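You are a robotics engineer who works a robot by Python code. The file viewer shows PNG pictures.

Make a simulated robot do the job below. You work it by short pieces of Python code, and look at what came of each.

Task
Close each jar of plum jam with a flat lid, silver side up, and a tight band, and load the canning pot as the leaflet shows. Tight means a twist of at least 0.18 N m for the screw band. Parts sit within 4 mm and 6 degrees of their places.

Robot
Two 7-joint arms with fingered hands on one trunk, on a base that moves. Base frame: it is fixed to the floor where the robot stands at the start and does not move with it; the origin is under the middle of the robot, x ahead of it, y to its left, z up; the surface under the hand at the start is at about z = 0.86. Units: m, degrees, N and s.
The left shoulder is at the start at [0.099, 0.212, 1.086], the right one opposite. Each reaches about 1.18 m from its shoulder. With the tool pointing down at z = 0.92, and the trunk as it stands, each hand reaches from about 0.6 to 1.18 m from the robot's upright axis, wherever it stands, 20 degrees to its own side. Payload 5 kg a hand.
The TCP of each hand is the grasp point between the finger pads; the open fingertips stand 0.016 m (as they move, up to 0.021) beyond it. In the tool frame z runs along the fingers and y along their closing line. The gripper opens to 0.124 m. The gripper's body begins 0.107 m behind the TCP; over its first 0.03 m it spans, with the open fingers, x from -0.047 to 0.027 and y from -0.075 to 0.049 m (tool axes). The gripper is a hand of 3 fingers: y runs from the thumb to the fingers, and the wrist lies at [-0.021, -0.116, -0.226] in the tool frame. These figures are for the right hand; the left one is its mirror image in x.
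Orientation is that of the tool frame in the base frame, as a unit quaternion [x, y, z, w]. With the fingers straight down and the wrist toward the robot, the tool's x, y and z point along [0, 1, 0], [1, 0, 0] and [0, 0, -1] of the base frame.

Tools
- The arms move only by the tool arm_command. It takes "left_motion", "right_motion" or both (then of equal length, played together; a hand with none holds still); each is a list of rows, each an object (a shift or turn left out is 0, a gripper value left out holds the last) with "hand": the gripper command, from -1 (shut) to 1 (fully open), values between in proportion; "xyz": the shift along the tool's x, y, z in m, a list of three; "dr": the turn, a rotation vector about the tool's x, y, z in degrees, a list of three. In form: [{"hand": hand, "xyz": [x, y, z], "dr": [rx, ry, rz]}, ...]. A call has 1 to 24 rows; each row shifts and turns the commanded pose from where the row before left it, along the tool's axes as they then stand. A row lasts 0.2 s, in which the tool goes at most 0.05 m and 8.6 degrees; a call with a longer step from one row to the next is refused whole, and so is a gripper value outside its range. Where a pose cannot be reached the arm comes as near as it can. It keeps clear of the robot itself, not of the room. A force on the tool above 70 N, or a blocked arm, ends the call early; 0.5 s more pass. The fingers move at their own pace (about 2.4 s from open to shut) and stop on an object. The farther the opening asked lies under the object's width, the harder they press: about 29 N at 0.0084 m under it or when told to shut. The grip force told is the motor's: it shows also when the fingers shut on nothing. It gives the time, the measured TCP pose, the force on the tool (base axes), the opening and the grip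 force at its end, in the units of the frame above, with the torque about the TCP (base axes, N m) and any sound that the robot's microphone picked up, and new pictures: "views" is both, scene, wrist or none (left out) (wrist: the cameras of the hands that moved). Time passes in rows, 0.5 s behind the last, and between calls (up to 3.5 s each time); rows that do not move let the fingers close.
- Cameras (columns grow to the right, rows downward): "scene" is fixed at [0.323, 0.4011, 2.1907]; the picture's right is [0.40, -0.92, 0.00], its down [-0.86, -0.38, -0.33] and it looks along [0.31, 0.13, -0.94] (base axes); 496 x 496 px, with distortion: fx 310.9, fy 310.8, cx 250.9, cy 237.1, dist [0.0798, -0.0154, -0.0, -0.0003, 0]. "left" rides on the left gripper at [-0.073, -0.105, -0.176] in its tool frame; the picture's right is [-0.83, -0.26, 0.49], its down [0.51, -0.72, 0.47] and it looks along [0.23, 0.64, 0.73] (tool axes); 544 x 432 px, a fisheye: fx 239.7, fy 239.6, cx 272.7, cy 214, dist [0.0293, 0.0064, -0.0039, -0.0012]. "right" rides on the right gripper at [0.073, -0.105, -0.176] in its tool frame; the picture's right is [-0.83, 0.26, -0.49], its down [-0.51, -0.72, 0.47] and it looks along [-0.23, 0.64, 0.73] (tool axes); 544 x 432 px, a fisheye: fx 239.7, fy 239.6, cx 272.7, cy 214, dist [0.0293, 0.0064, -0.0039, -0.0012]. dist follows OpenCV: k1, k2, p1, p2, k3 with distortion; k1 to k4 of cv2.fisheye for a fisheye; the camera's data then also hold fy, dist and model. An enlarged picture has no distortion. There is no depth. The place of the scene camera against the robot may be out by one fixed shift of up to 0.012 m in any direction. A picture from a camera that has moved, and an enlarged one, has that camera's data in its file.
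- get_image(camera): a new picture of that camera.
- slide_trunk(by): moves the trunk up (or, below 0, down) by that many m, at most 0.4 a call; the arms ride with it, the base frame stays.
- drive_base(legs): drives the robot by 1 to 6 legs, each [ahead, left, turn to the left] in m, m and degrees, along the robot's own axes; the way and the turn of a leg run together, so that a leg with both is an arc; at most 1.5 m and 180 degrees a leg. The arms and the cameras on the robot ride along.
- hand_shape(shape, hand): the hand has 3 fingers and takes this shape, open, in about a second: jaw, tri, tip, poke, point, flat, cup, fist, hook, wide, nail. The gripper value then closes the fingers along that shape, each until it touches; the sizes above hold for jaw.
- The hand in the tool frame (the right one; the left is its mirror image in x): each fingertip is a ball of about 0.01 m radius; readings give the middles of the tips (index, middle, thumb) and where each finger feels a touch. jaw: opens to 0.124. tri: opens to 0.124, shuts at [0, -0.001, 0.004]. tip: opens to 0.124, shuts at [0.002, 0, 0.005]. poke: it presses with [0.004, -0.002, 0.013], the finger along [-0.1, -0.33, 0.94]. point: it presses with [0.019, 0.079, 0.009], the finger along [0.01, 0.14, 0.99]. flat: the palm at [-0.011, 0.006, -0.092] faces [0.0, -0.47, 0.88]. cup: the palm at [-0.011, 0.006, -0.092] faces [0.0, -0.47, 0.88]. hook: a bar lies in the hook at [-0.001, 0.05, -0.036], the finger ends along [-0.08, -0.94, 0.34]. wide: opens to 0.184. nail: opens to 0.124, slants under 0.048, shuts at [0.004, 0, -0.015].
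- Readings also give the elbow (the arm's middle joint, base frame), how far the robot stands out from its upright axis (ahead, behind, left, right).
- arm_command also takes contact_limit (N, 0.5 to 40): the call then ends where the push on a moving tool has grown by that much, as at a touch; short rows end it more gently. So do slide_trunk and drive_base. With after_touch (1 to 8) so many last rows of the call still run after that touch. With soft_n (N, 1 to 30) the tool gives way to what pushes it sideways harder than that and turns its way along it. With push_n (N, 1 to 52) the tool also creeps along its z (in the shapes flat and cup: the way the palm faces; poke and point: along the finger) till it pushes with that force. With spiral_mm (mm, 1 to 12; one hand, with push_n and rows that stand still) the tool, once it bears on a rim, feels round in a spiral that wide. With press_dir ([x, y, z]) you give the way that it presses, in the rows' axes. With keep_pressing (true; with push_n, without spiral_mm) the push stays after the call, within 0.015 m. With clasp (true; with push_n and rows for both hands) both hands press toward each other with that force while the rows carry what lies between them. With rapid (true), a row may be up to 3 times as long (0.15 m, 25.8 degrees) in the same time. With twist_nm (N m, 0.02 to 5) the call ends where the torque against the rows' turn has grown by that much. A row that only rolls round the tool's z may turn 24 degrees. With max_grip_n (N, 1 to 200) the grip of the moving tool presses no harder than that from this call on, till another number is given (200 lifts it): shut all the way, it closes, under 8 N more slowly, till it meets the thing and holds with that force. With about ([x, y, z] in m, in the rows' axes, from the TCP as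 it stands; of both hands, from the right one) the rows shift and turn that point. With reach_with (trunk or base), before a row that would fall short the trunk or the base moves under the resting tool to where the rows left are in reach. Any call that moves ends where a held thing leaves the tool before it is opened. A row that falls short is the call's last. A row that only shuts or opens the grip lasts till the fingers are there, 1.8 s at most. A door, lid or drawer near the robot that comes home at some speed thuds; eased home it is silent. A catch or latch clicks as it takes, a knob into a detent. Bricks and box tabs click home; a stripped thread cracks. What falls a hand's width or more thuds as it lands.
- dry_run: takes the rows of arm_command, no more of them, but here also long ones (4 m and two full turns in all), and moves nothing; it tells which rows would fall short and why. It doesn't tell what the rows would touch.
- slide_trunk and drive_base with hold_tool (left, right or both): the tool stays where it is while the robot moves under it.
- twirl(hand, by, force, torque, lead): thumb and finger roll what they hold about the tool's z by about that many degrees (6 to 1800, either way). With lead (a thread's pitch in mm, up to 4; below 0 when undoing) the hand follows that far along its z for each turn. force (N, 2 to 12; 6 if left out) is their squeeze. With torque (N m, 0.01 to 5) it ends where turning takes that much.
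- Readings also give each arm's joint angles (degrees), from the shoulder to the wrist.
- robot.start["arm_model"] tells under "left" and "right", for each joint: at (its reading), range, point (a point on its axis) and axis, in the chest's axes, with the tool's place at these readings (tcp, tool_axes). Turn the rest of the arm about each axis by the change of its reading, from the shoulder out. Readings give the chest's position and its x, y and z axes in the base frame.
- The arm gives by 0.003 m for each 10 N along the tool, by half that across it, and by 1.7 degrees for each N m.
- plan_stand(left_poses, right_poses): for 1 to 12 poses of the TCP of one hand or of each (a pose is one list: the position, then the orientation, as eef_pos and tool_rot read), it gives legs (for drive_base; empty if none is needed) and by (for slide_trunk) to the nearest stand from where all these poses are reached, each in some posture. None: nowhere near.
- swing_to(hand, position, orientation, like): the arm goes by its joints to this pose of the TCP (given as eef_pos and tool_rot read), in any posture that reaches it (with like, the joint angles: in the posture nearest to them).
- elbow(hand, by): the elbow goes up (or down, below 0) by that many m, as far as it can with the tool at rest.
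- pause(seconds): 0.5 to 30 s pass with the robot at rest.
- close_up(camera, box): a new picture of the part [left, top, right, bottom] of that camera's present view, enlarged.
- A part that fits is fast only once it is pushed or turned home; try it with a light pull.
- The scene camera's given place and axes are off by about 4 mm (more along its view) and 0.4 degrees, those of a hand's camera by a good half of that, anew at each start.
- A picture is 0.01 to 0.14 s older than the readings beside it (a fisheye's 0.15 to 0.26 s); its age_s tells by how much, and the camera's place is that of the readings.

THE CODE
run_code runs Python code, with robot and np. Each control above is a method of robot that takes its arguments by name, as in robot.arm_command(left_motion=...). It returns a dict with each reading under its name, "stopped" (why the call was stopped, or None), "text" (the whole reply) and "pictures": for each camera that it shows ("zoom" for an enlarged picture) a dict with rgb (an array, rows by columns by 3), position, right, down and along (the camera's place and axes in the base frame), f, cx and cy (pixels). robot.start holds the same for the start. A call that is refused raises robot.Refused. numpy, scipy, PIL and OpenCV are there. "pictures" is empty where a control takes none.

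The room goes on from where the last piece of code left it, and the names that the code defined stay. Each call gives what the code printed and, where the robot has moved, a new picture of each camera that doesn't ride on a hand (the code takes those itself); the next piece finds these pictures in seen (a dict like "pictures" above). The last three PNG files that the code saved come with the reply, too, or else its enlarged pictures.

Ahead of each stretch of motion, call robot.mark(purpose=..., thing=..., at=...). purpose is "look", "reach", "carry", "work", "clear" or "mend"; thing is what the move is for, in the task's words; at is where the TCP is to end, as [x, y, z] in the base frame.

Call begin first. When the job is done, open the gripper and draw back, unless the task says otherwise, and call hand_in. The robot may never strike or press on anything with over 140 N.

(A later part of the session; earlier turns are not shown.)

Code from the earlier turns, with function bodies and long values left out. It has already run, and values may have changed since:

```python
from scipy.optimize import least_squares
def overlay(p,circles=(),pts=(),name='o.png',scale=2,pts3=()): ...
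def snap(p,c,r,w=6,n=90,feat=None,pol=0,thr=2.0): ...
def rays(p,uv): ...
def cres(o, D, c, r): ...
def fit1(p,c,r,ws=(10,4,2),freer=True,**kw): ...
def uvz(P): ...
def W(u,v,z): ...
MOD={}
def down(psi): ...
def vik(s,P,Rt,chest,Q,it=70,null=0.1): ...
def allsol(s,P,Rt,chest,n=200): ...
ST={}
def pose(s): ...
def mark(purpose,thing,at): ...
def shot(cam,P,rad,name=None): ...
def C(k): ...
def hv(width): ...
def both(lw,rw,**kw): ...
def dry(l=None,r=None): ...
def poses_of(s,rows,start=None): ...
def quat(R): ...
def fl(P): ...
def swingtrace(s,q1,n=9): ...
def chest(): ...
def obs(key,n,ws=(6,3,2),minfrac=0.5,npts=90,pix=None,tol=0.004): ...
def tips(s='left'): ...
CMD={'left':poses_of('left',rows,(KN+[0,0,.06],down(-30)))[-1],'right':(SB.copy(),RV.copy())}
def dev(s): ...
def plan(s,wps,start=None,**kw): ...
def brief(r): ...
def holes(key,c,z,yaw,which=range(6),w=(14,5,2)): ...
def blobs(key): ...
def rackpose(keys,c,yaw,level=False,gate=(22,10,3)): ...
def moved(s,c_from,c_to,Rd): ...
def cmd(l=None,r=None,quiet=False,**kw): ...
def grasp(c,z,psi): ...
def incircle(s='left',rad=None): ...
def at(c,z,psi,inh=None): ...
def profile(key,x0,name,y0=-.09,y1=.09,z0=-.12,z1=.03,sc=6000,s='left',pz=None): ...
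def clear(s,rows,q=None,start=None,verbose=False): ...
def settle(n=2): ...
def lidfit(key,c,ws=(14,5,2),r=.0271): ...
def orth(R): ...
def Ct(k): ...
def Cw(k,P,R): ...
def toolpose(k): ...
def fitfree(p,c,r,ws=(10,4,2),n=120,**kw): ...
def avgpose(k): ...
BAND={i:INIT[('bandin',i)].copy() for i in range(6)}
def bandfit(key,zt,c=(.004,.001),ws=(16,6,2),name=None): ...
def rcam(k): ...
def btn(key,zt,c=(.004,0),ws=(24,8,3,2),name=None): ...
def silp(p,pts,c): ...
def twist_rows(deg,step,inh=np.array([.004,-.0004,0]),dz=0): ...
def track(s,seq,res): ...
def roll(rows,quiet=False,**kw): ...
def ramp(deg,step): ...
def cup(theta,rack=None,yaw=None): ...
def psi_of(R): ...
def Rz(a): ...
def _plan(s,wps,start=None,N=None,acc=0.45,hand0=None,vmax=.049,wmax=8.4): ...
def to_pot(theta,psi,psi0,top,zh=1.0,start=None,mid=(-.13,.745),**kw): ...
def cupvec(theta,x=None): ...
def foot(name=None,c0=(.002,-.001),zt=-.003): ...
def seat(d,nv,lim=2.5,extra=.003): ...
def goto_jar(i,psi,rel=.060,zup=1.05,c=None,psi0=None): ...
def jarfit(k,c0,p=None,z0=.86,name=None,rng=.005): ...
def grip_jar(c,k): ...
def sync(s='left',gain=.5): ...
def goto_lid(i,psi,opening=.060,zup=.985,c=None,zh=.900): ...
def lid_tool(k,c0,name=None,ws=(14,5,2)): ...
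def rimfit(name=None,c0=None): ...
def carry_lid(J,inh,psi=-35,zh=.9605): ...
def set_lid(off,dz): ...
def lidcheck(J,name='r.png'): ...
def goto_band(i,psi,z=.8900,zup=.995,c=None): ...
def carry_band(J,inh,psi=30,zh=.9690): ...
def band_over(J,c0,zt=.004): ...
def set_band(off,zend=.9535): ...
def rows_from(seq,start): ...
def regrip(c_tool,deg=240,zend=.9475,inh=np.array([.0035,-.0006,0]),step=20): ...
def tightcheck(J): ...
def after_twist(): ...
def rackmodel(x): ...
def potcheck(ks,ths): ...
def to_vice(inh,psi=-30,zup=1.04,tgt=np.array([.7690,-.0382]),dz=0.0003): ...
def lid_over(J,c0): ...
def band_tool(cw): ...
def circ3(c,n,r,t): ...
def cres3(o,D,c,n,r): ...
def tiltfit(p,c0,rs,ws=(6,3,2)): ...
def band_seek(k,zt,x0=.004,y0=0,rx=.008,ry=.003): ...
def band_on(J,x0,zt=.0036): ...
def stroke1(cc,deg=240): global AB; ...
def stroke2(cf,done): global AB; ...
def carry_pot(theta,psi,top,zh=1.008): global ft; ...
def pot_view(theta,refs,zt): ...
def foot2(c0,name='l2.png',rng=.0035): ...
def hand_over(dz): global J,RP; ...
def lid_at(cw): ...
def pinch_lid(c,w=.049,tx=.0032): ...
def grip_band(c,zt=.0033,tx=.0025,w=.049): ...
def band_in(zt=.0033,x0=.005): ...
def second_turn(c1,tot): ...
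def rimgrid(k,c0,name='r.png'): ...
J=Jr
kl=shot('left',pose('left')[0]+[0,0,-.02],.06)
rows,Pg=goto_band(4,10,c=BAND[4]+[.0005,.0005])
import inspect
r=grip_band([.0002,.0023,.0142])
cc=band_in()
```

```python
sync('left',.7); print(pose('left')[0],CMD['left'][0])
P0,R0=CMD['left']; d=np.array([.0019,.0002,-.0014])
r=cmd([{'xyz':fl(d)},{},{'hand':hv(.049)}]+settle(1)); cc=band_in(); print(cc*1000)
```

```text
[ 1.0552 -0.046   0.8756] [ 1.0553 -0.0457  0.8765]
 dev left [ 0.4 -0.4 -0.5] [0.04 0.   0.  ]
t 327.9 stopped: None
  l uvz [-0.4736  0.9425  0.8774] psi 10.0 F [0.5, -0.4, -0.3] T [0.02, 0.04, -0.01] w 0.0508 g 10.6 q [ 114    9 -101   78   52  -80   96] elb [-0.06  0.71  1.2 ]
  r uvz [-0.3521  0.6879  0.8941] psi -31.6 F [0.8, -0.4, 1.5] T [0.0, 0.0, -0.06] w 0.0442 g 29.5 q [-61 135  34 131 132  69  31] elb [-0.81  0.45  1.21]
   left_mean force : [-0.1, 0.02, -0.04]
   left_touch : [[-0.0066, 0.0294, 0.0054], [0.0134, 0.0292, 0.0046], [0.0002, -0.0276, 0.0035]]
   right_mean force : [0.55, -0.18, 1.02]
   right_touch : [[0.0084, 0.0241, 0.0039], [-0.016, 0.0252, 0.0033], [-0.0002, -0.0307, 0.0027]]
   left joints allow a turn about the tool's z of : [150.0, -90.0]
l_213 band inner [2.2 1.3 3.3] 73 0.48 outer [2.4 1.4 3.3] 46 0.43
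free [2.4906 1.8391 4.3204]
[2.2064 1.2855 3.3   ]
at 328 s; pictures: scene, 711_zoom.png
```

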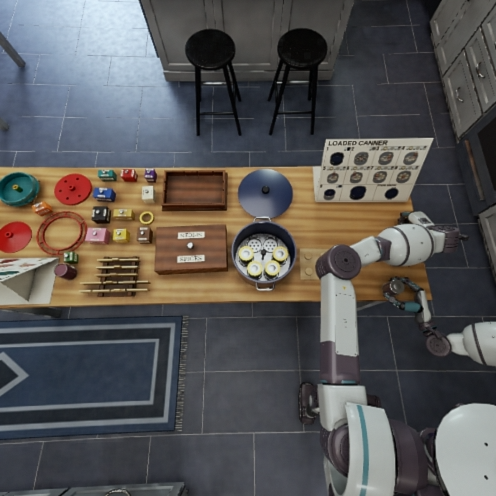

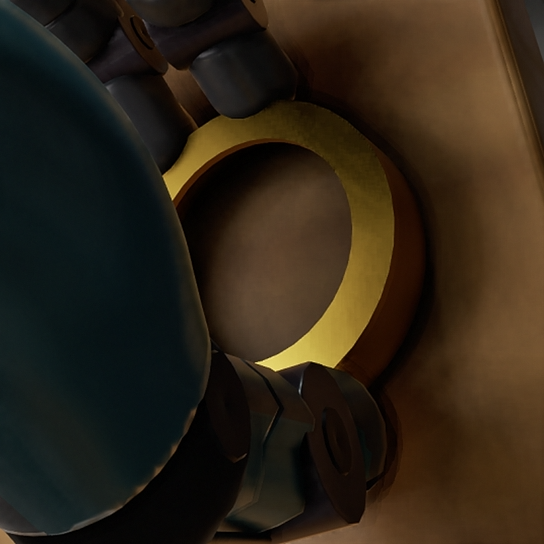

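```python
sync('left',.4); rows,Ph=carry_band(J,cc); clear('left',rows); mark('carry','screw band',Ph); r=cmd(rows); c0=band_in(); cc,b=band_over(J,c0[:2],zt=.0036)
```

```text
14 rows: pot clearance 0.163, joint margin 4, err 0.000, end q [ 127   17 -103  122   70 -106  142] elb [0.02 0.71 1.3 ]
 dev left [-2.2 -0.3  0.7] [-0.61 -0.36  0.09]
t 329.8 stopped: stopped in row 8 (left hand): the held thing left the tool; the commanded pose is now the measured one
  l uvz [-0.4368  0.8572  0.9903] psi 16.7 F [0.9, -0.5, 0.0] T [0.03, 0.05, 0.0] w 0.0456 g 0.0 q [122  15 -96  97  58 -96 108] elb [-0.01  0.71  1.26]
  r uvz [-0.3522  0.6884  0.8938] psi -31.7 F [-2.4, 0.6, 3.8] T [0.02, -0.02, 0.06] w 0.0439 g 28.7 q [-60 135  34 132 132  69  31] elb [-0.81  0.45  1.21]
   right_touch : [[0.008, 0.0235, 0.0042], [-0.0155, 0.0254, 0.0038], [0.0002, -0.0317, 0.0023]]
   left joints allow a turn about the tool's z of : [250.0, -80.0]
   stopped in row 8 (left hand) : the held thing left the tool; the commanded pose is now the measured one
l_214 band inner [0.6 1.7 3.3] 24 0.65 outer [1.5 2.1 3.3] 8 0.46
free [0.0583 1.3464 2.806 ]
l_215 band inner [-2.4  3.1  3.6] 27 0.51 outer [-3.6  3.7  3.6] 14 0.51
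free [-2.9  2.7  3.1]
Traceback (most recent call last):
  File "code116", line 13, in band_over
    lt=R.T@(np.r_[J,.9463]-P); b=btn(kl,lt[2],c=lt[:2],name='l2.png'); print('jar by pose in tool',(lt*1000).round(1))
                                 ~~~^^^^^^^^^^^^^^^^^^^^^^^^^^^^^^^^^
  File "code81", line 4, in btn
    p=Ct(key); cc,r,e,rms=fit1(p,[c[0],c[1],zt],.0131,ws=ws,freer=False,n=120); c2,r2,e2,rms2=fit1(p,cc,.0131,ws=(2,),n=120)
                          ~~~~^^^^^^^^^^^^^^^^^^^^^^^^^^^^^^^^^^^^^^^^^^^^^^^^
  File "code11", line 47, in fit1
    e=snap(p,c,r,w=w,**kw); D=rays(p,e); o=np.array(p['position'])
                              ~~~~^^^^^
  File "code11", line 37, in rays
    d=np.outer((uv[:,0]-p['cx'])/p['f'],p['right'])+np.outer((uv[:,1]-p['cy'])/p['f'],p['down'])+p['along']
                ~~^^^^^
IndexError: too many indices for array: array is 1-dimensional, but 2 were indexed
at 331 s; pictures: scene, l.png
```

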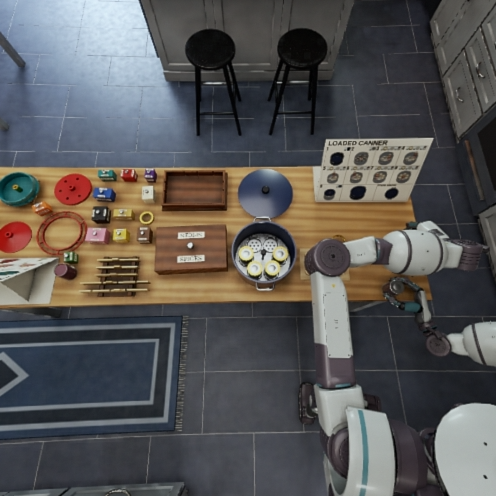

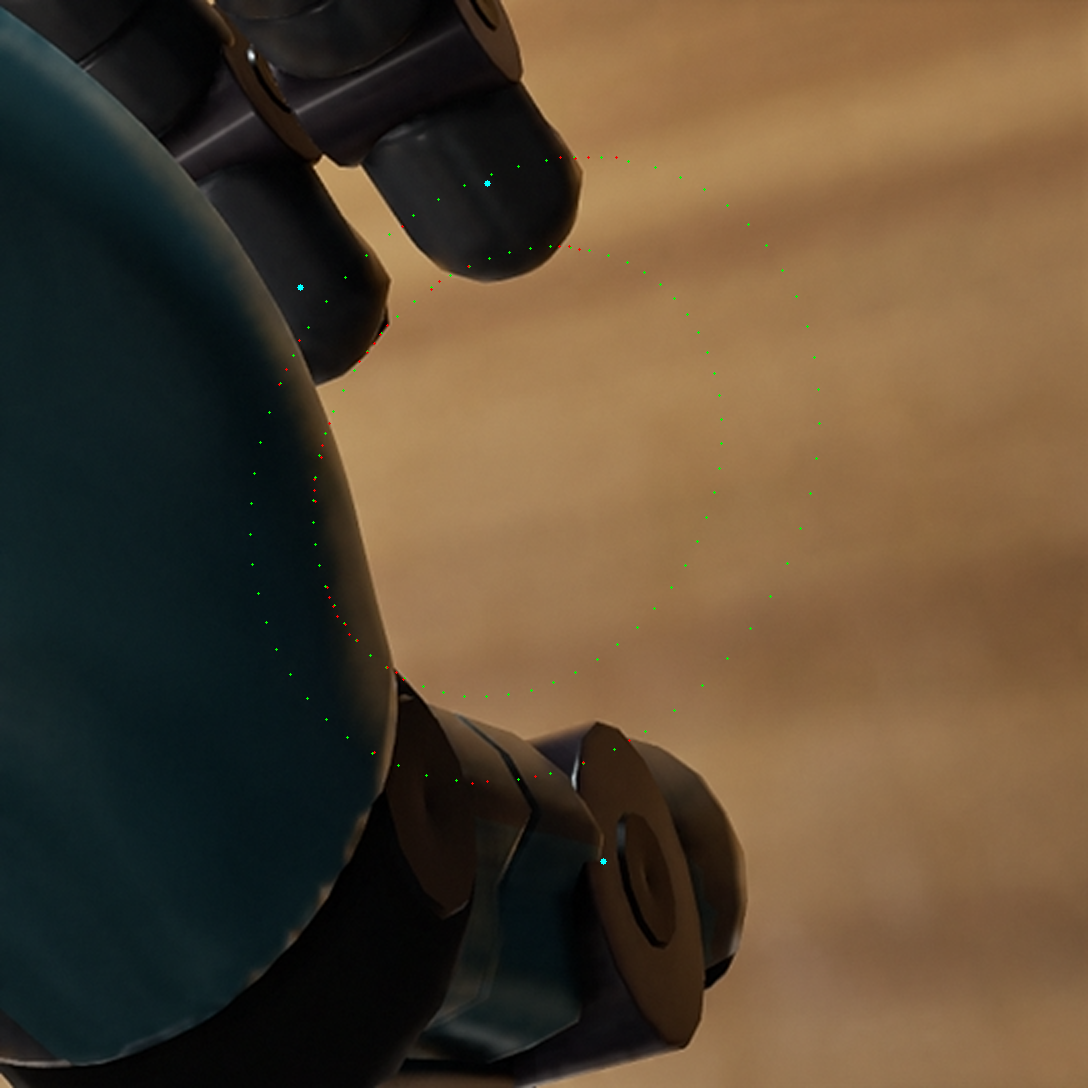

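```python
print(r['text'])
from PIL import Image
for s in ('left','right'):
    g=robot.get_image(camera=s); Image.fromarray(g['pictures'][s]['rgb']).resize((1088,864),Image.LANCZOS).save(s[0]+'.png')
ks=shot('scene',W(-.3,.88,.87),.25,'s.png')
```

```text
clock: 329.8
left_eef_pos: [0.961, -0.0454, 0.9903]
left_tool_rot: [0.415, 0.91, 0.002, 0.004]
left_wrist_force: [0.9, -0.5, 0.0]
left_wrist_torque: [0.03, 0.05, 0.0]
left_gripper_width: 0.0456
left_gripper_force: 0.0
left_shape: jaw
left_fingertips: [[-0.0091, 0.0332, 0.0042], [0.0147, 0.0345, 0.005], [0.0003, -0.0353, 0.0033]]
left_joint angles: [121.9, 14.7, -96.3, 96.9, 57.5, -96.0, 108.1]
left_elbow: [0.6516, 0.2865, 1.2596]
right_eef_pos: [0.7723, -0.0377, 0.8938]
right_tool_rot: [0.579, 0.511, 0.48, -0.418]
right_wrist_force: [-2.4, 0.6, 3.8]
right_wrist_torque: [0.02, -0.02, 0.06]
right_gripper_width: 0.0439
right_gripper_force: 28.7
right_shape: jaw
right_fingertips: [[0.0094, 0.0299, 0.0053], [-0.0157, 0.0316, 0.0048], [0.0007, -0.0389, 0.0031]]
right_touch: [[0.008, 0.0235, 0.0042], [-0.0155, 0.0254, 0.0038], [0.0002, -0.0317, 0.0023]]
right_joint angles: [-60.3, 134.6, 34.3, 131.6, 132.5, 69.4, 30.9]
right_elbow: [0.7457, -0.555, 1.2105]
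left joints allow a turn about the tool's z of: [250.0, -80.0]
trunk travel left (down, up): [-0.424, 0.139]
robot x, y, heading: [0.2009, -0.1392, 14.6]
stands out: [0.83, 0.261, 0.368, 0.632]
chest position: [0.2551, -0.1284, 1.2382]
chest axes: [[0.8541, 0.2227, -0.47], [-0.2518, 0.9678, 0.0011], [0.4551, 0.1174, 0.8827]]
stopped in row 8 (left hand): the held thing left the tool; the commanded pose is now the measured one
at 331 s; pictures: l.png, r.png, s.png
```

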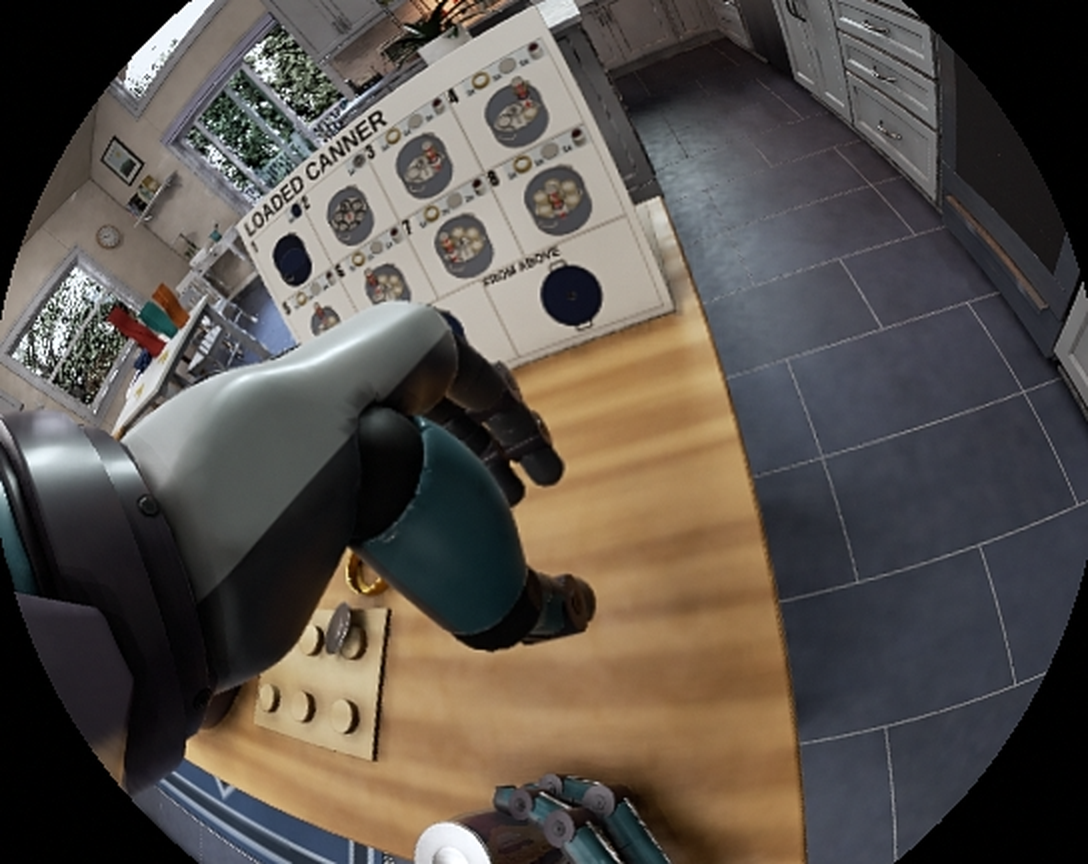

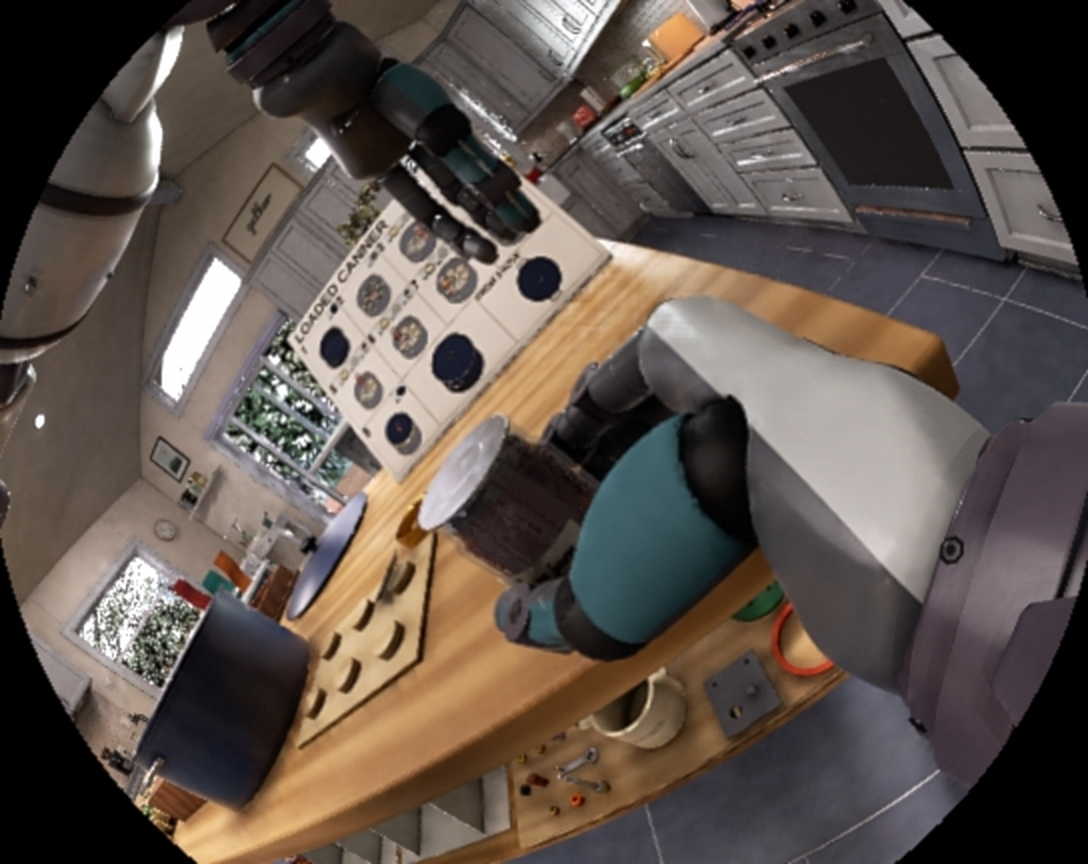

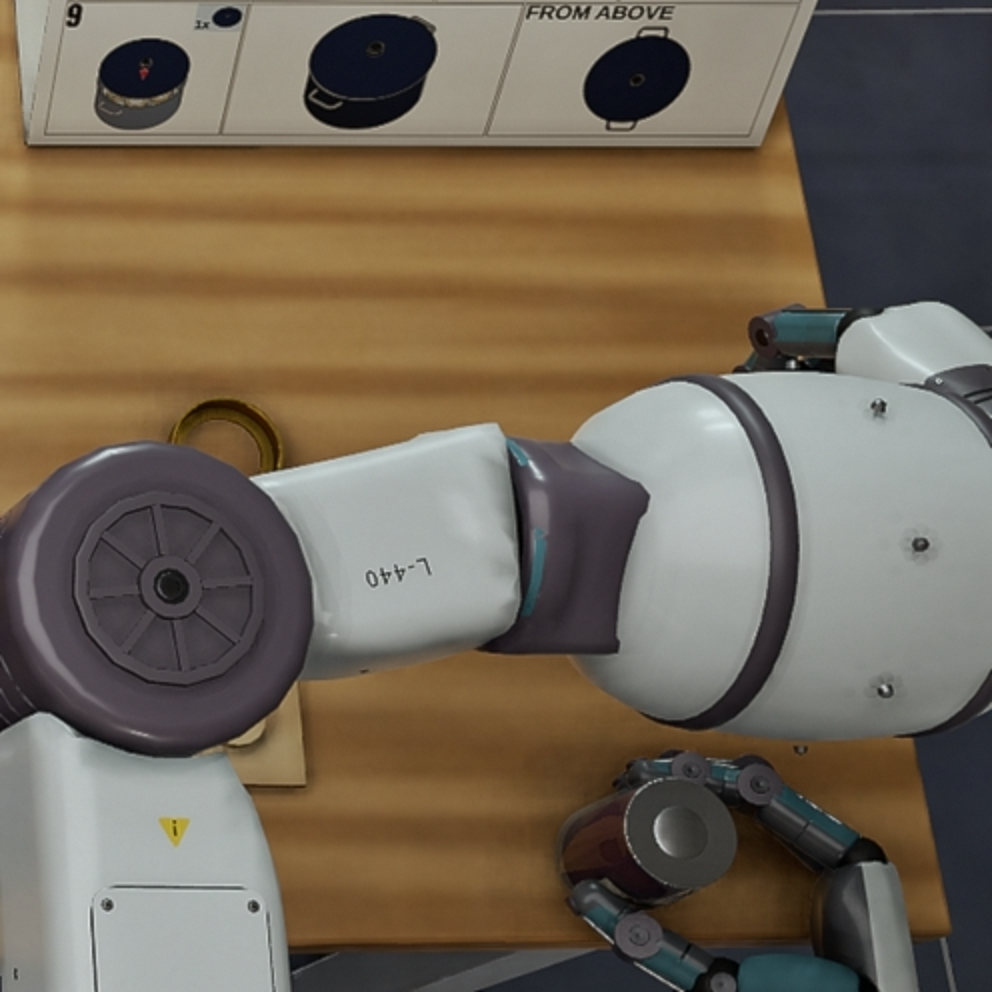

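```python
Pb=W(-.16,.915,.867)
kbS=shot('scene',Pb,.07,'s.png'); kbL=shot('left',Pb,.07,'l.png'); kbR=shot('right',Pb,.08,'r.png')
```

```text
at 331 s; pictures: s.png, l.png, r.png
```

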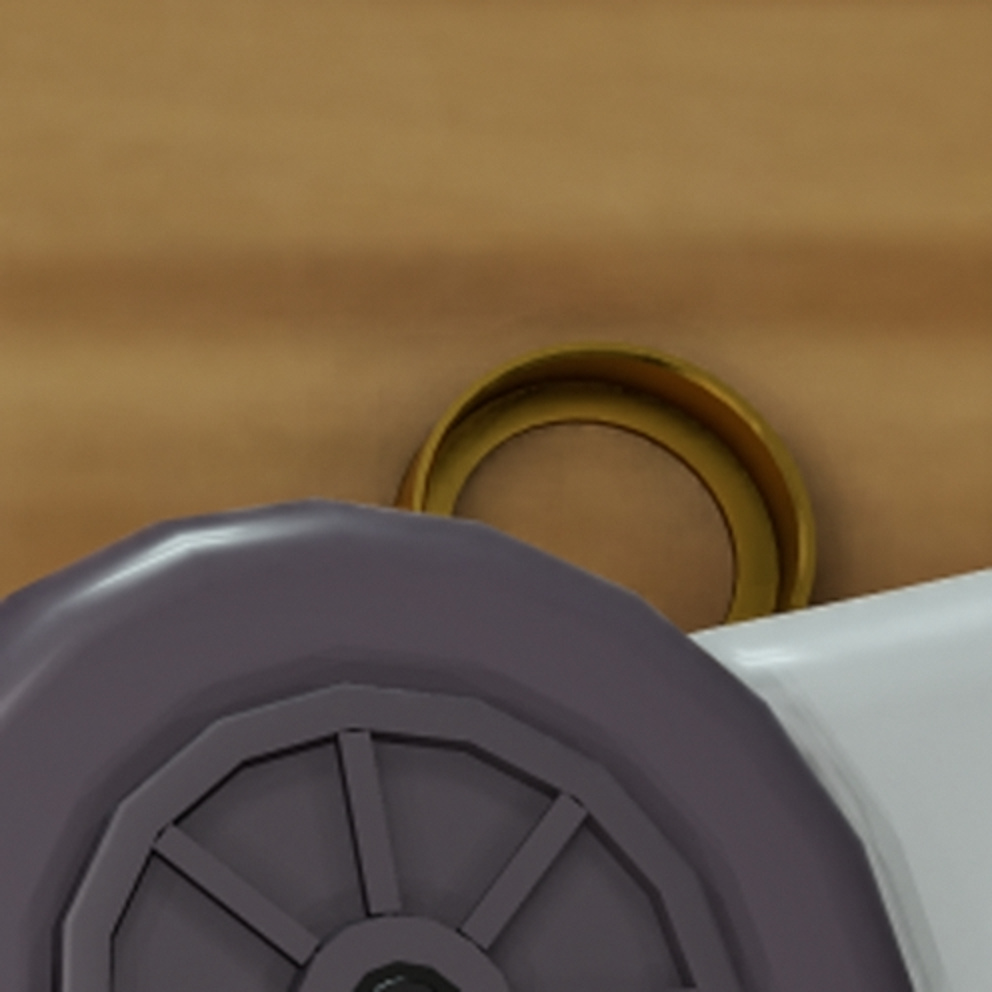

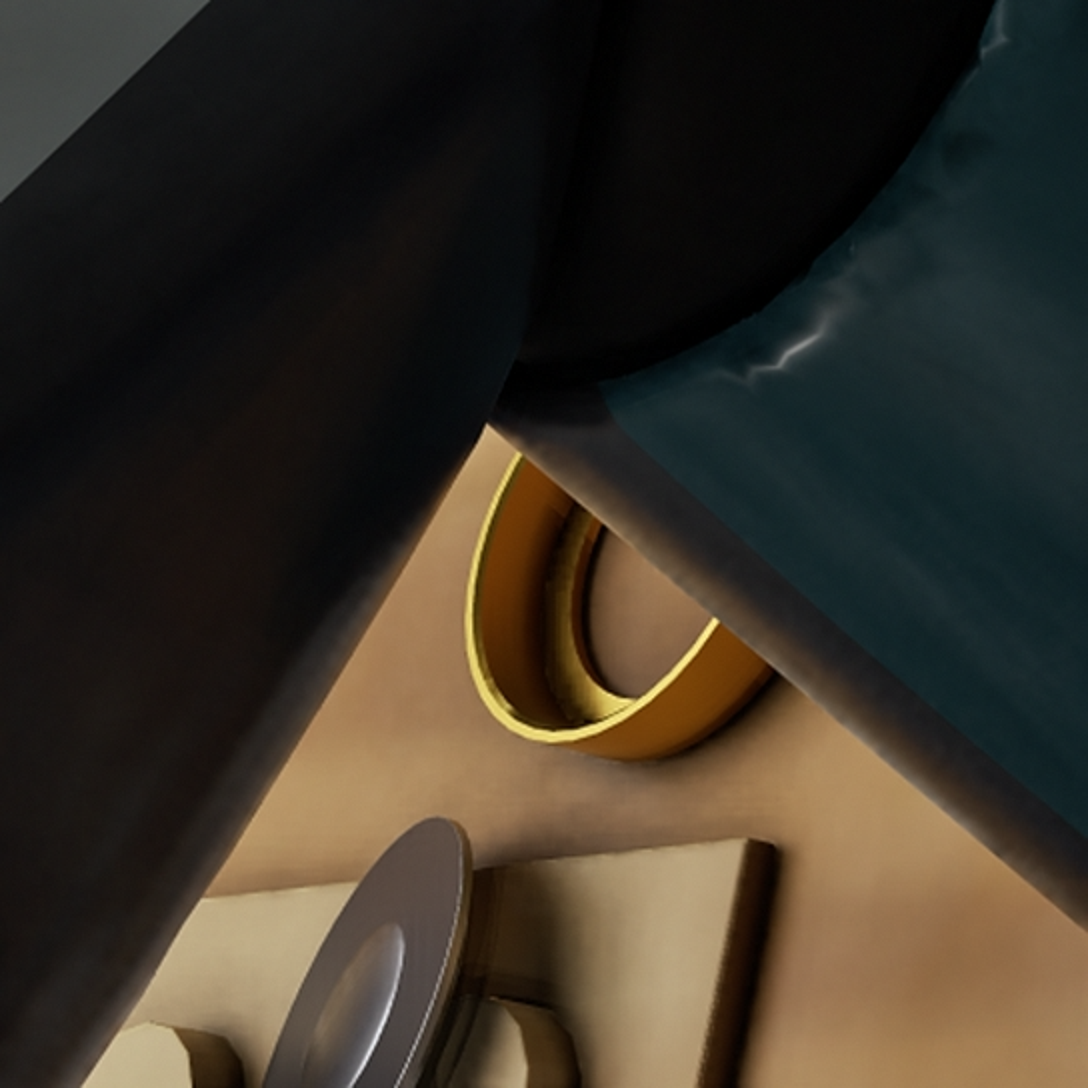

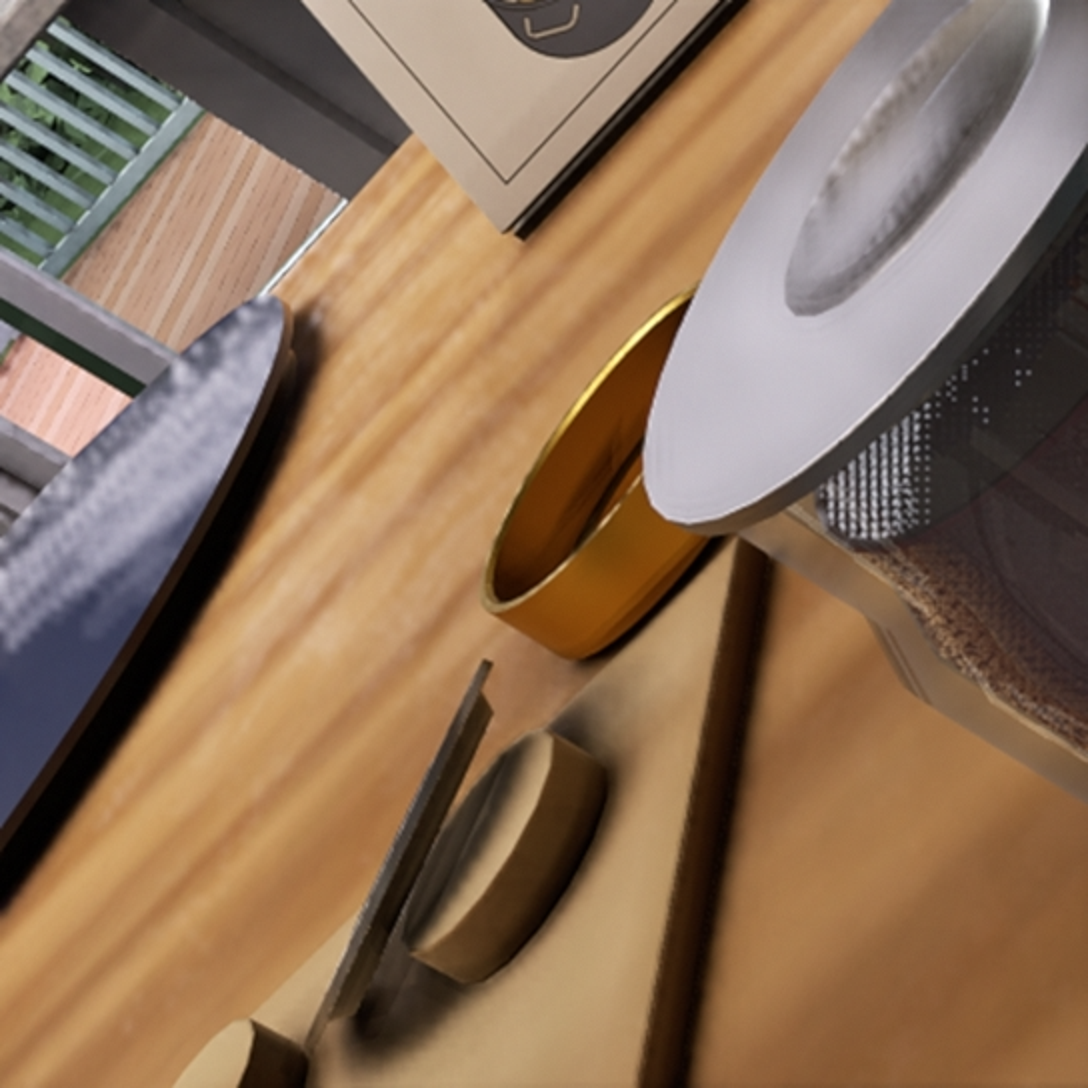

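```python
print({s:np.degrees(MOD[s]['rng']).round() for s in MOD}); print(MOD['left'].keys()); print(pose('right'))
```

```text
{'left': array([[ -66.,  170.],
       [ -23.,  147.],
       [-147.,  147.],
       [   2.,  144.],
       [-164.,  164.],
       [-115.,  115.],
       [-172.,  172.]]), 'right': array([[ -66.,  170.],
       [ -23.,  147.],
       [-147.,  147.],
       [   2.,  144.],
       [-164.,  164.],
       [-115.,  115.],
       [-172.,  172.]])}
dict_keys(['at', 'rng', 'pt', 'ax', 'tcp', 'R'])
(array([ 0.7723, -0.0377,  0.8938]), array([[ 0.0184,  0.9915,  0.1285],
       [ 0.1902, -0.1296,  0.9732],
       [ 0.9816,  0.0065, -0.191 ]]))
at 331 s; pictures: none, as the robot has not moved
```

```python
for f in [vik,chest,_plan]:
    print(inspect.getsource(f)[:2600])
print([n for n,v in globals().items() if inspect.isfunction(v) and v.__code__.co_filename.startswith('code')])
print(MOD['left']['pt'].round(3),MOD['left']['tcp'])
pS=C(kbS); pL=Cw(kbL,*avgpose(kbL)); pR=Cw(kbR,*avgpose(kbR))
def hit(p,uv,z):
    D=rays(p,np.array([uv],float))[0]; o=np.array(p['position']); return o+D*(z-o[2])/D[2]
c0=hit(pS,(615/2,540/2),.874); print(uvz(c0))
out=[]
for p,n in ((pS,'s'),(pL,'l'),(pR,'r')):
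    c,r_,e,rms=fit1(p,c0,.0300,ws=(8,4,2),freer=False,n=120); print(n,c,uvz(c),len(e),rms); overlay(p,[(c,.0305),(c-[0,0,.014],.0305),(c-[0,0,.013],.022)],pts=e,name=n+'.png')
```

```text
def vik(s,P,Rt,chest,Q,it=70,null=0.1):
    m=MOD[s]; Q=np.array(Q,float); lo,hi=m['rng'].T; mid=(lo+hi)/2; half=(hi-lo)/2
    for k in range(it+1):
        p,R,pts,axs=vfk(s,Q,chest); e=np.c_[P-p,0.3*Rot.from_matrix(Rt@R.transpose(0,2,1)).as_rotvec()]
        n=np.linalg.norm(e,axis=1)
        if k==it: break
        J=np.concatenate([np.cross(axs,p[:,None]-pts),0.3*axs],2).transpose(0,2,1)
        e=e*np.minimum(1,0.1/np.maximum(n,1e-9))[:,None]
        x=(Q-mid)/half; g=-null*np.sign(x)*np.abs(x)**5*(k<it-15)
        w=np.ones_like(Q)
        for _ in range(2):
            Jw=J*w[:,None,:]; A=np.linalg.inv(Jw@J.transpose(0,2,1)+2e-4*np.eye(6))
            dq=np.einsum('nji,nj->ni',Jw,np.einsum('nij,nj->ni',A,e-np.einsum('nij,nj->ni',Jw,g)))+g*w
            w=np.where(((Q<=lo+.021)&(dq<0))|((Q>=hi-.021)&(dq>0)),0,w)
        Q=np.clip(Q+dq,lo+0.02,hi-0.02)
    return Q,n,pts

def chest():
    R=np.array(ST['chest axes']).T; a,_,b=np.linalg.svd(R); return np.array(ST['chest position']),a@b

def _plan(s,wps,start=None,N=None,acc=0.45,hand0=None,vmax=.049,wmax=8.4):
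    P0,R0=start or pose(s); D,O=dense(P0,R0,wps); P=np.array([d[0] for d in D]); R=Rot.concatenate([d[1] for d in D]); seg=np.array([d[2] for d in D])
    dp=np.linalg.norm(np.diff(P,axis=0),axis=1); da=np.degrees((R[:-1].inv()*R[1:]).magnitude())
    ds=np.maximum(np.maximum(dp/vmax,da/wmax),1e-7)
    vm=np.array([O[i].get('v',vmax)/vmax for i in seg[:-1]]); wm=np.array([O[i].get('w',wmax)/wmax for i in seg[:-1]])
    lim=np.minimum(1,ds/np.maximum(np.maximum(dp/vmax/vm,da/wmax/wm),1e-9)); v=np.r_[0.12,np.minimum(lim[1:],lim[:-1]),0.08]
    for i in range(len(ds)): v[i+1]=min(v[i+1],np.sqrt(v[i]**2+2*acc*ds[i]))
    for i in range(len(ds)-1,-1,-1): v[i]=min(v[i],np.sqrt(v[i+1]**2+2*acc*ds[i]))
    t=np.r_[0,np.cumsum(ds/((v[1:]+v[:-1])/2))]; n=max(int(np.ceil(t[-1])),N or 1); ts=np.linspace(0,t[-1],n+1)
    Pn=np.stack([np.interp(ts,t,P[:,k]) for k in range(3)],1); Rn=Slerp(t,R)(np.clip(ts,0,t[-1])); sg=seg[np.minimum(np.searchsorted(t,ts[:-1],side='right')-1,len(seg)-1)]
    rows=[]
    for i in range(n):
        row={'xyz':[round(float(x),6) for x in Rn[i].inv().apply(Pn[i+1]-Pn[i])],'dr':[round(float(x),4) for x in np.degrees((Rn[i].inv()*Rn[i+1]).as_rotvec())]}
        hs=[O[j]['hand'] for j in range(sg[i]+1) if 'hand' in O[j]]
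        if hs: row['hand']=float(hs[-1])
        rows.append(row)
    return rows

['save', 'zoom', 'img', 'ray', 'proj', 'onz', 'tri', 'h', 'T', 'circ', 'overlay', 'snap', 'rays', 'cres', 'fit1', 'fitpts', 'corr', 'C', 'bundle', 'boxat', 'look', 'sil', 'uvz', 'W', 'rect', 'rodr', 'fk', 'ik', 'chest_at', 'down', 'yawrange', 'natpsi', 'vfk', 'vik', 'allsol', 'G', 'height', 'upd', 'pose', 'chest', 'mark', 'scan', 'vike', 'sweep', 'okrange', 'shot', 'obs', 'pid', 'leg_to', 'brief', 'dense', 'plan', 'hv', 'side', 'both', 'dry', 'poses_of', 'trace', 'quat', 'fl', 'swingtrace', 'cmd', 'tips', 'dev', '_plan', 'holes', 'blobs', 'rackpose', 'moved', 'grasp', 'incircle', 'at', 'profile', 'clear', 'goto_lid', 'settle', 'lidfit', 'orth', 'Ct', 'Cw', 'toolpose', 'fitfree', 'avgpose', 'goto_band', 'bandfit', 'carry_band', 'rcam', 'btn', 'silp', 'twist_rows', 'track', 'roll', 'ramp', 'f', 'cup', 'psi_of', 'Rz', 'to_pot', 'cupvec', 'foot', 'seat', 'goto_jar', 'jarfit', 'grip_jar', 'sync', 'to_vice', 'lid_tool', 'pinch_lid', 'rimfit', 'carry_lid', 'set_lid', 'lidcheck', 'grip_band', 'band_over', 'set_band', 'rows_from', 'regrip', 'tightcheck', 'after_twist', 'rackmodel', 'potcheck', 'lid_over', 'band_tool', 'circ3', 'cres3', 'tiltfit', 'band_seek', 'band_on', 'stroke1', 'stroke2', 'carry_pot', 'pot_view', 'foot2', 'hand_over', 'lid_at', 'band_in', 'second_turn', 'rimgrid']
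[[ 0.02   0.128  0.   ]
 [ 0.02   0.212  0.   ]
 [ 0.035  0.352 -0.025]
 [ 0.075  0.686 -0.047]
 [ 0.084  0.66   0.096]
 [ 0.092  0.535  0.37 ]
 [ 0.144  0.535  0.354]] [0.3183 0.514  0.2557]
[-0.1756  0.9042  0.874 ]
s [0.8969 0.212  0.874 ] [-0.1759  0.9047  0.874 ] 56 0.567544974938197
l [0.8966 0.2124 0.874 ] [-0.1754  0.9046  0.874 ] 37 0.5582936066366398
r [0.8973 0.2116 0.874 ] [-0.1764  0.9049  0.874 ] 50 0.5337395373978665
at 331 s; pictures: s.png, l.png, r.png
```

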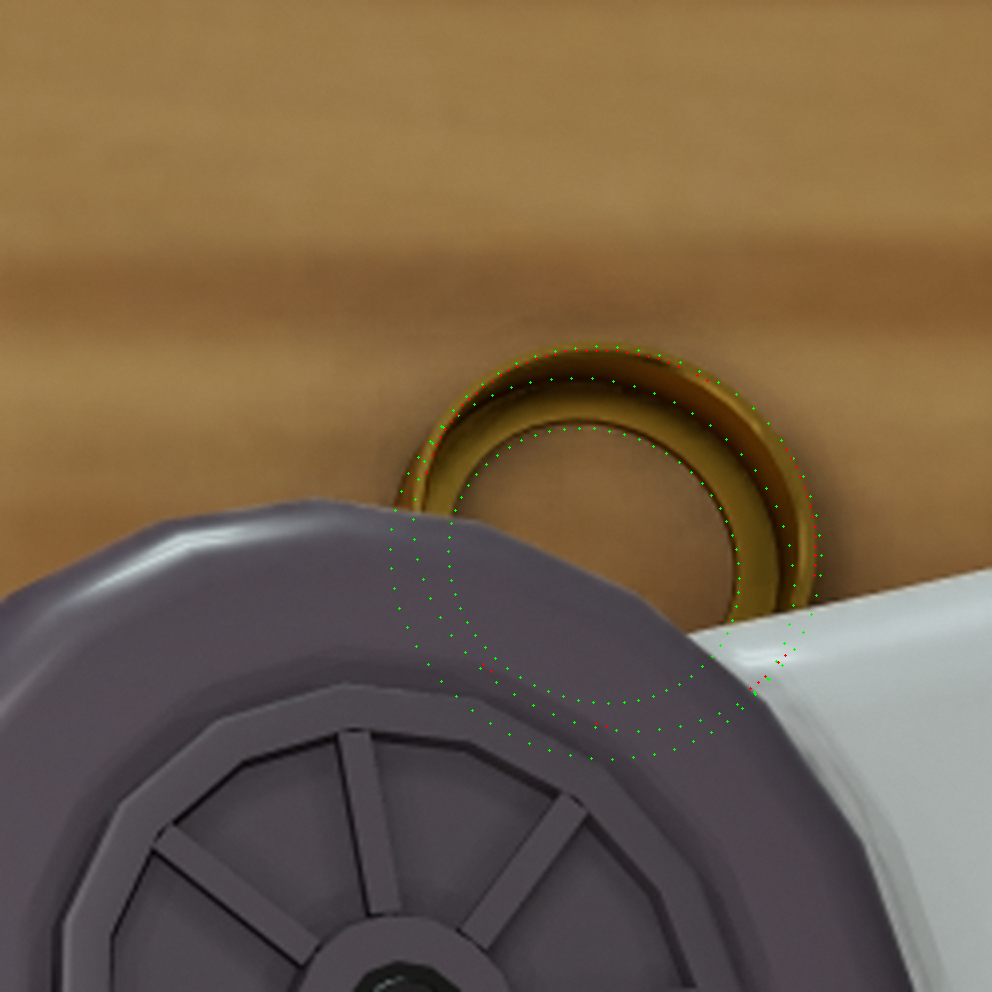

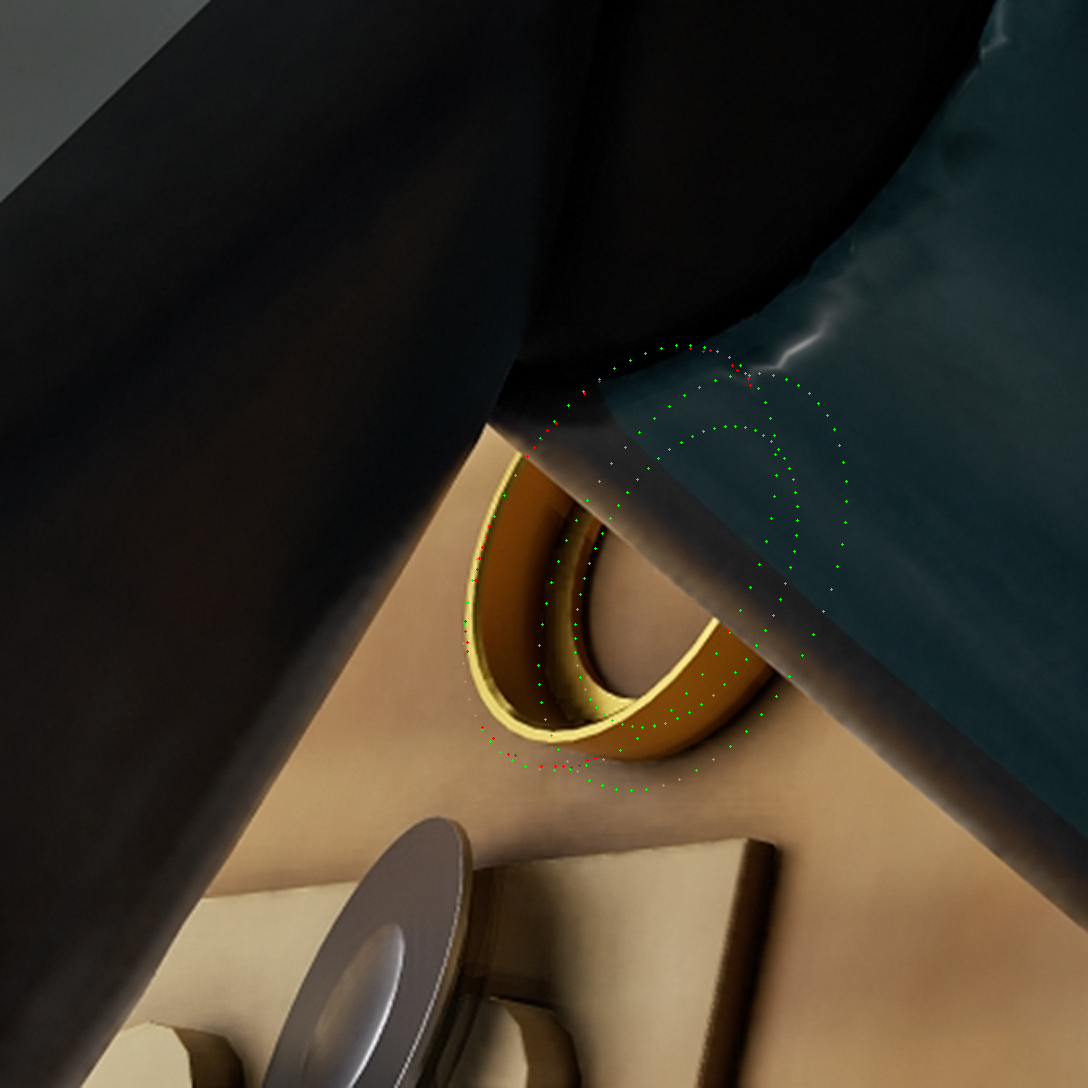

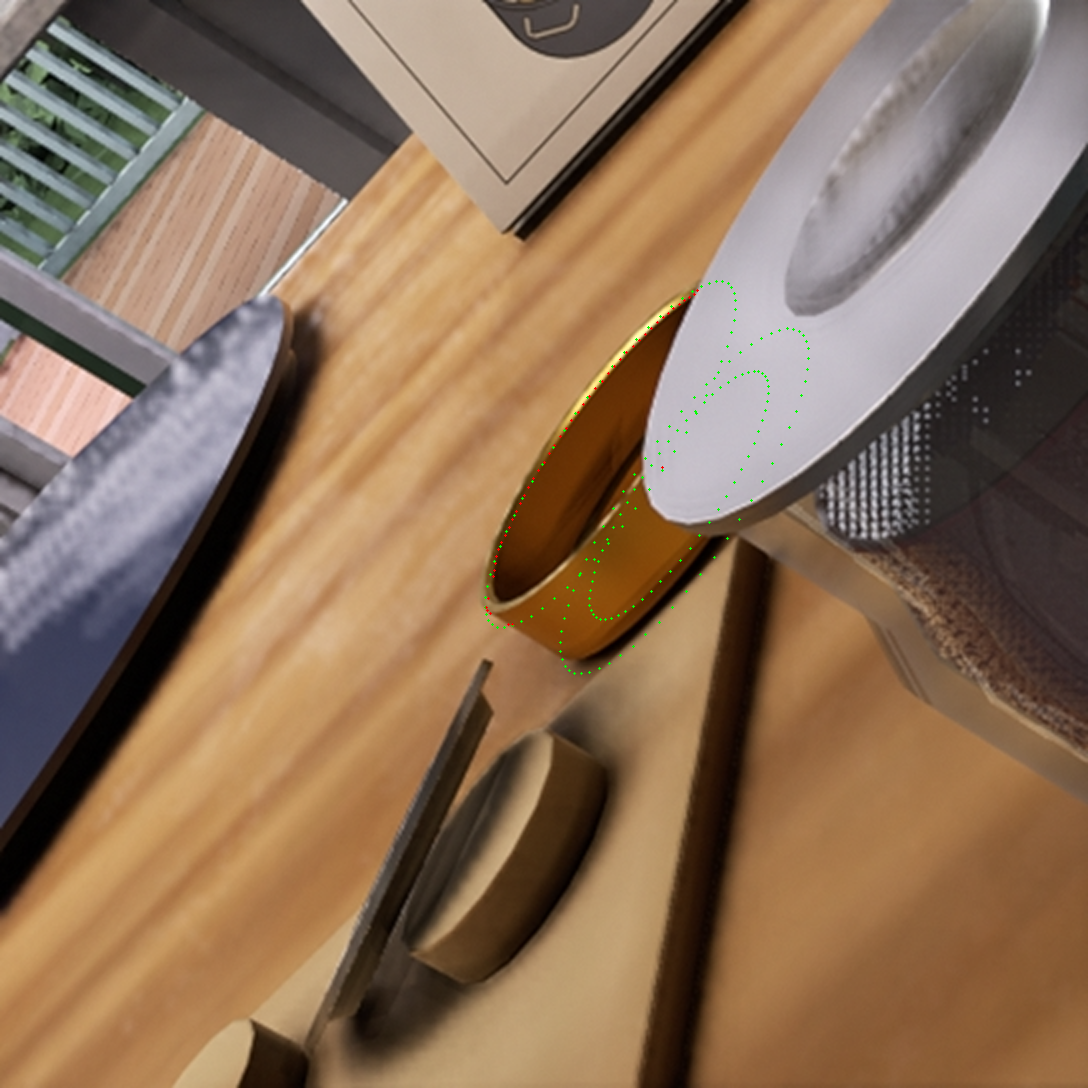

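```python
print(ST['left_gripper_width'],ST['left_fingertips'])
# triangulate band
def bres(x):
    out=[]
    for p,E in zip((pS,pL,pR),EE): out.append(cres(p['position'],E,[x[0],x[1],.874],.0302)*p['f'])
    return np.concatenate(out)
c=W(-.1755,.9085,.874)
for w in (6,3):
    EE=[rays(p,snap(p,c,.0302,w=w,n=120)) for p in (pS,pL,pR)]; s=least_squares(bres,c[:2],loss='cauchy',f_scale=.7,x_scale=1e-3); c=np.r_[s.x,.874]; print(uvz(c))
B4=c.copy(); overlay(pL,[(c,.0305),(c-[0,0,.014],.0305),(c-[0,0,.013],.022)],name='l.png')
```

```text
0.0456 [[-0.0091, 0.0332, 0.0042], [0.0147, 0.0345, 0.005], [0.0003, -0.0353, 0.0033]]
[-0.1756  0.909   0.874 ]
[-0.1758  0.909   0.874 ]
at 331 s; pictures: l.png
```

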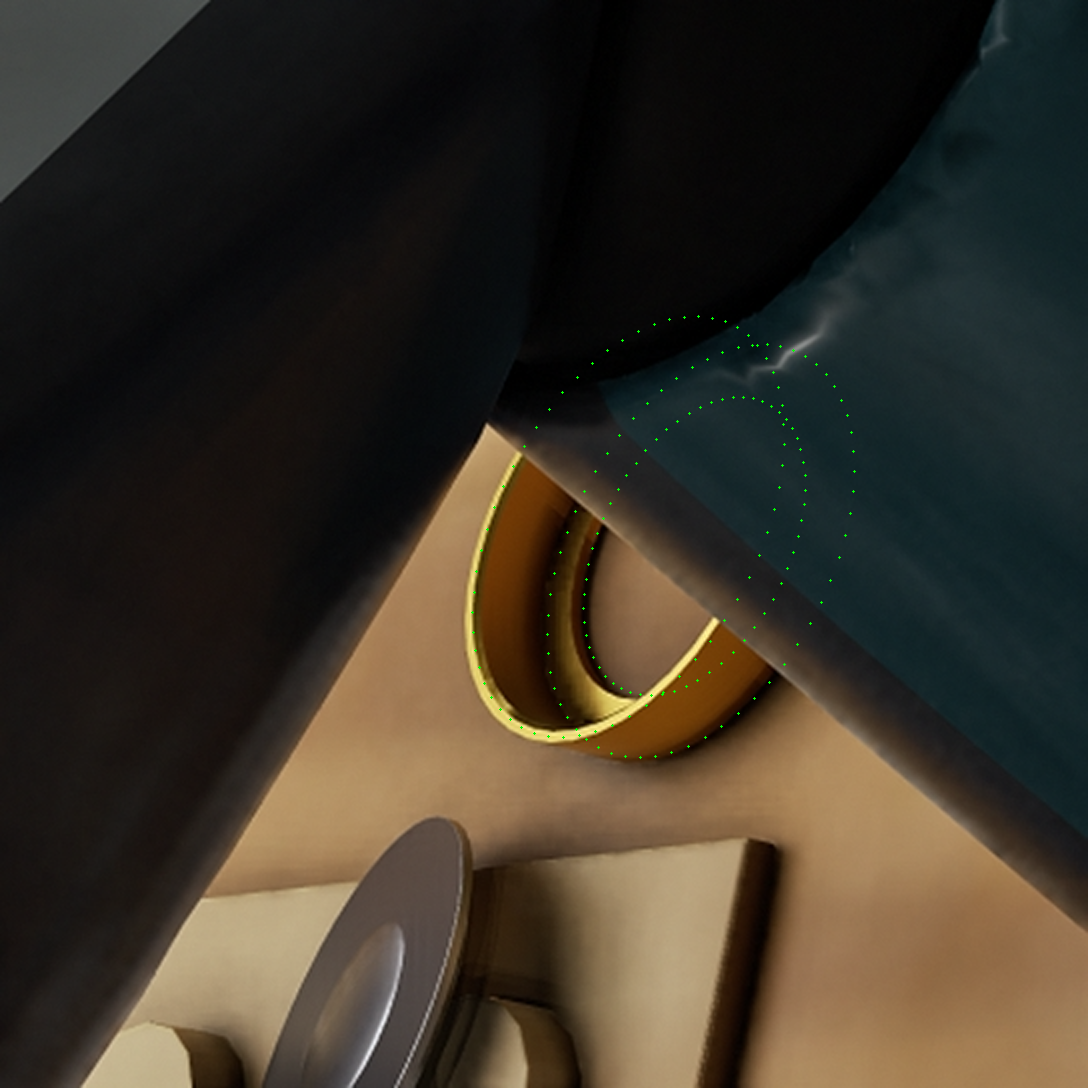

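```python
QVICE=list(ST['right_joint angles']); PVICE=(CMD['right'][0].copy(),CMD['right'][1].copy()); print(uvz(PVICE[0]),[uvz(a).round(3) for a in PVICE[1].T])
lo,hi=np.degrees(MOD['right']['rng']).T
def follow(s,wps,start,q,null=.05):
    rows=_plan(s,wps,start=start,vmax=.06,wmax=12); q=np.radians(q)[None]; mg=999; em=0; Q=[]
    for P,R in poses_of(s,rows,start):
        q,e,p=vik(s,P,R[None],chest(),q,it=22,null=null); qd=np.degrees(q[0]); mg=min(mg,(qd-lo).min(),(hi-qd).min()); em=max(em,e[0])
    return qd,mg,em,p[0]
for psi in (45,60,75,90,105,120):
    Q,p=allsol('right',B4+[0,0,.003],down(psi),chest(),n=120); m=np.minimum(Q-lo,hi-Q).min(1); o=np.argsort(-m)
    cl={}
    for i in o: cl.setdefault((Q[i,2]>0,Q[i,5]>0,Q[i,4]>0),i)
    print(psi,len(Q))
    for k,i in cl.items(): print('    ',Q[i].round().astype(int),round(m[i]),uvz(p[i,3]).round(2))
    P0,R0=PVICE; Pb_=P0-R0[:,2]*.06
    qd,mg,em,p=follow('right',[(Pb_,R0,{'r':.03}),(Pb_+[0,0,.12],R0,{'r':.05}),(B4+[0,0,.12],down(psi),{'r':.05}),(B4,down(psi))],PVICE,QVICE); print('   path',qd.round().astype(int),round(mg),round(em,3),uvz(p[3]).round(2))
```

```text
[-0.3501  0.6898  0.8951] [array([0.169, 0.096, 0.981]), array([-0.526,  0.851,  0.007]), array([ 0.834,  0.517, -0.194])]
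45 56
     [105  19 -88  88  67 -52  18] 42 [-0.63  0.59  1.13]
     [ 120   17 -108   88 -103   37 -155] 17 [-0.62  0.6   1.23]
   path [-57 146  58 102 163   3 -66] 1 0.166 [-0.74  0.53  1.24]
60 40
     [107  19 -89  84  83 -49  -6] 42 [-0.63  0.59  1.14]
     [ 135    8 -132   84  -48   19  157] 15 [-0.55  0.61  1.34]
   path [-65 146  82 101  85 -37   1] 1 0.784 [-0.74  0.53  1.2 ]
75 41
     [106  17 -88  78  97 -53 -30] 40 [-0.61  0.6   1.14]
     [ 121   14 -112   78  -59   38  143] 29 [-0.6   0.61  1.24]
   path [ -65  146  146   85 -116  105  169] 1 0.694 [-0.75  0.52  1.24]
90 32
     [109  14 -92  71 -68  58 128] 37 [-0.59  0.61  1.16]
     [104  14 -82  71 103 -64 -50] 37 [-0.59  0.6   1.12]
   path [-65 146  92  93 -73  56 146] 1 0.919 [-0.74  0.53  1.21]
105 44
     [108  10 -89  63 -64  69 111] 33 [-0.56  0.62  1.15]
     [104  10 -82  63 109 -73 -68] 33 [-0.56  0.61  1.12]
   path [-65 146  81  95 -60  44 117] 1 0.798 [-0.74  0.53  1.2 ]
120 37
     [108   5 -89  55 -61  80  95] 28 [-0.52  0.63  1.15]
     [104   5 -79  55 109 -84 -83] 28 [-0.52  0.62  1.12]
   path [ -65  146  146   83 -145  114  149] 1 0.939 [-0.75  0.52  1.24]
at 331 s; pictures: none, as the robot has not moved
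```

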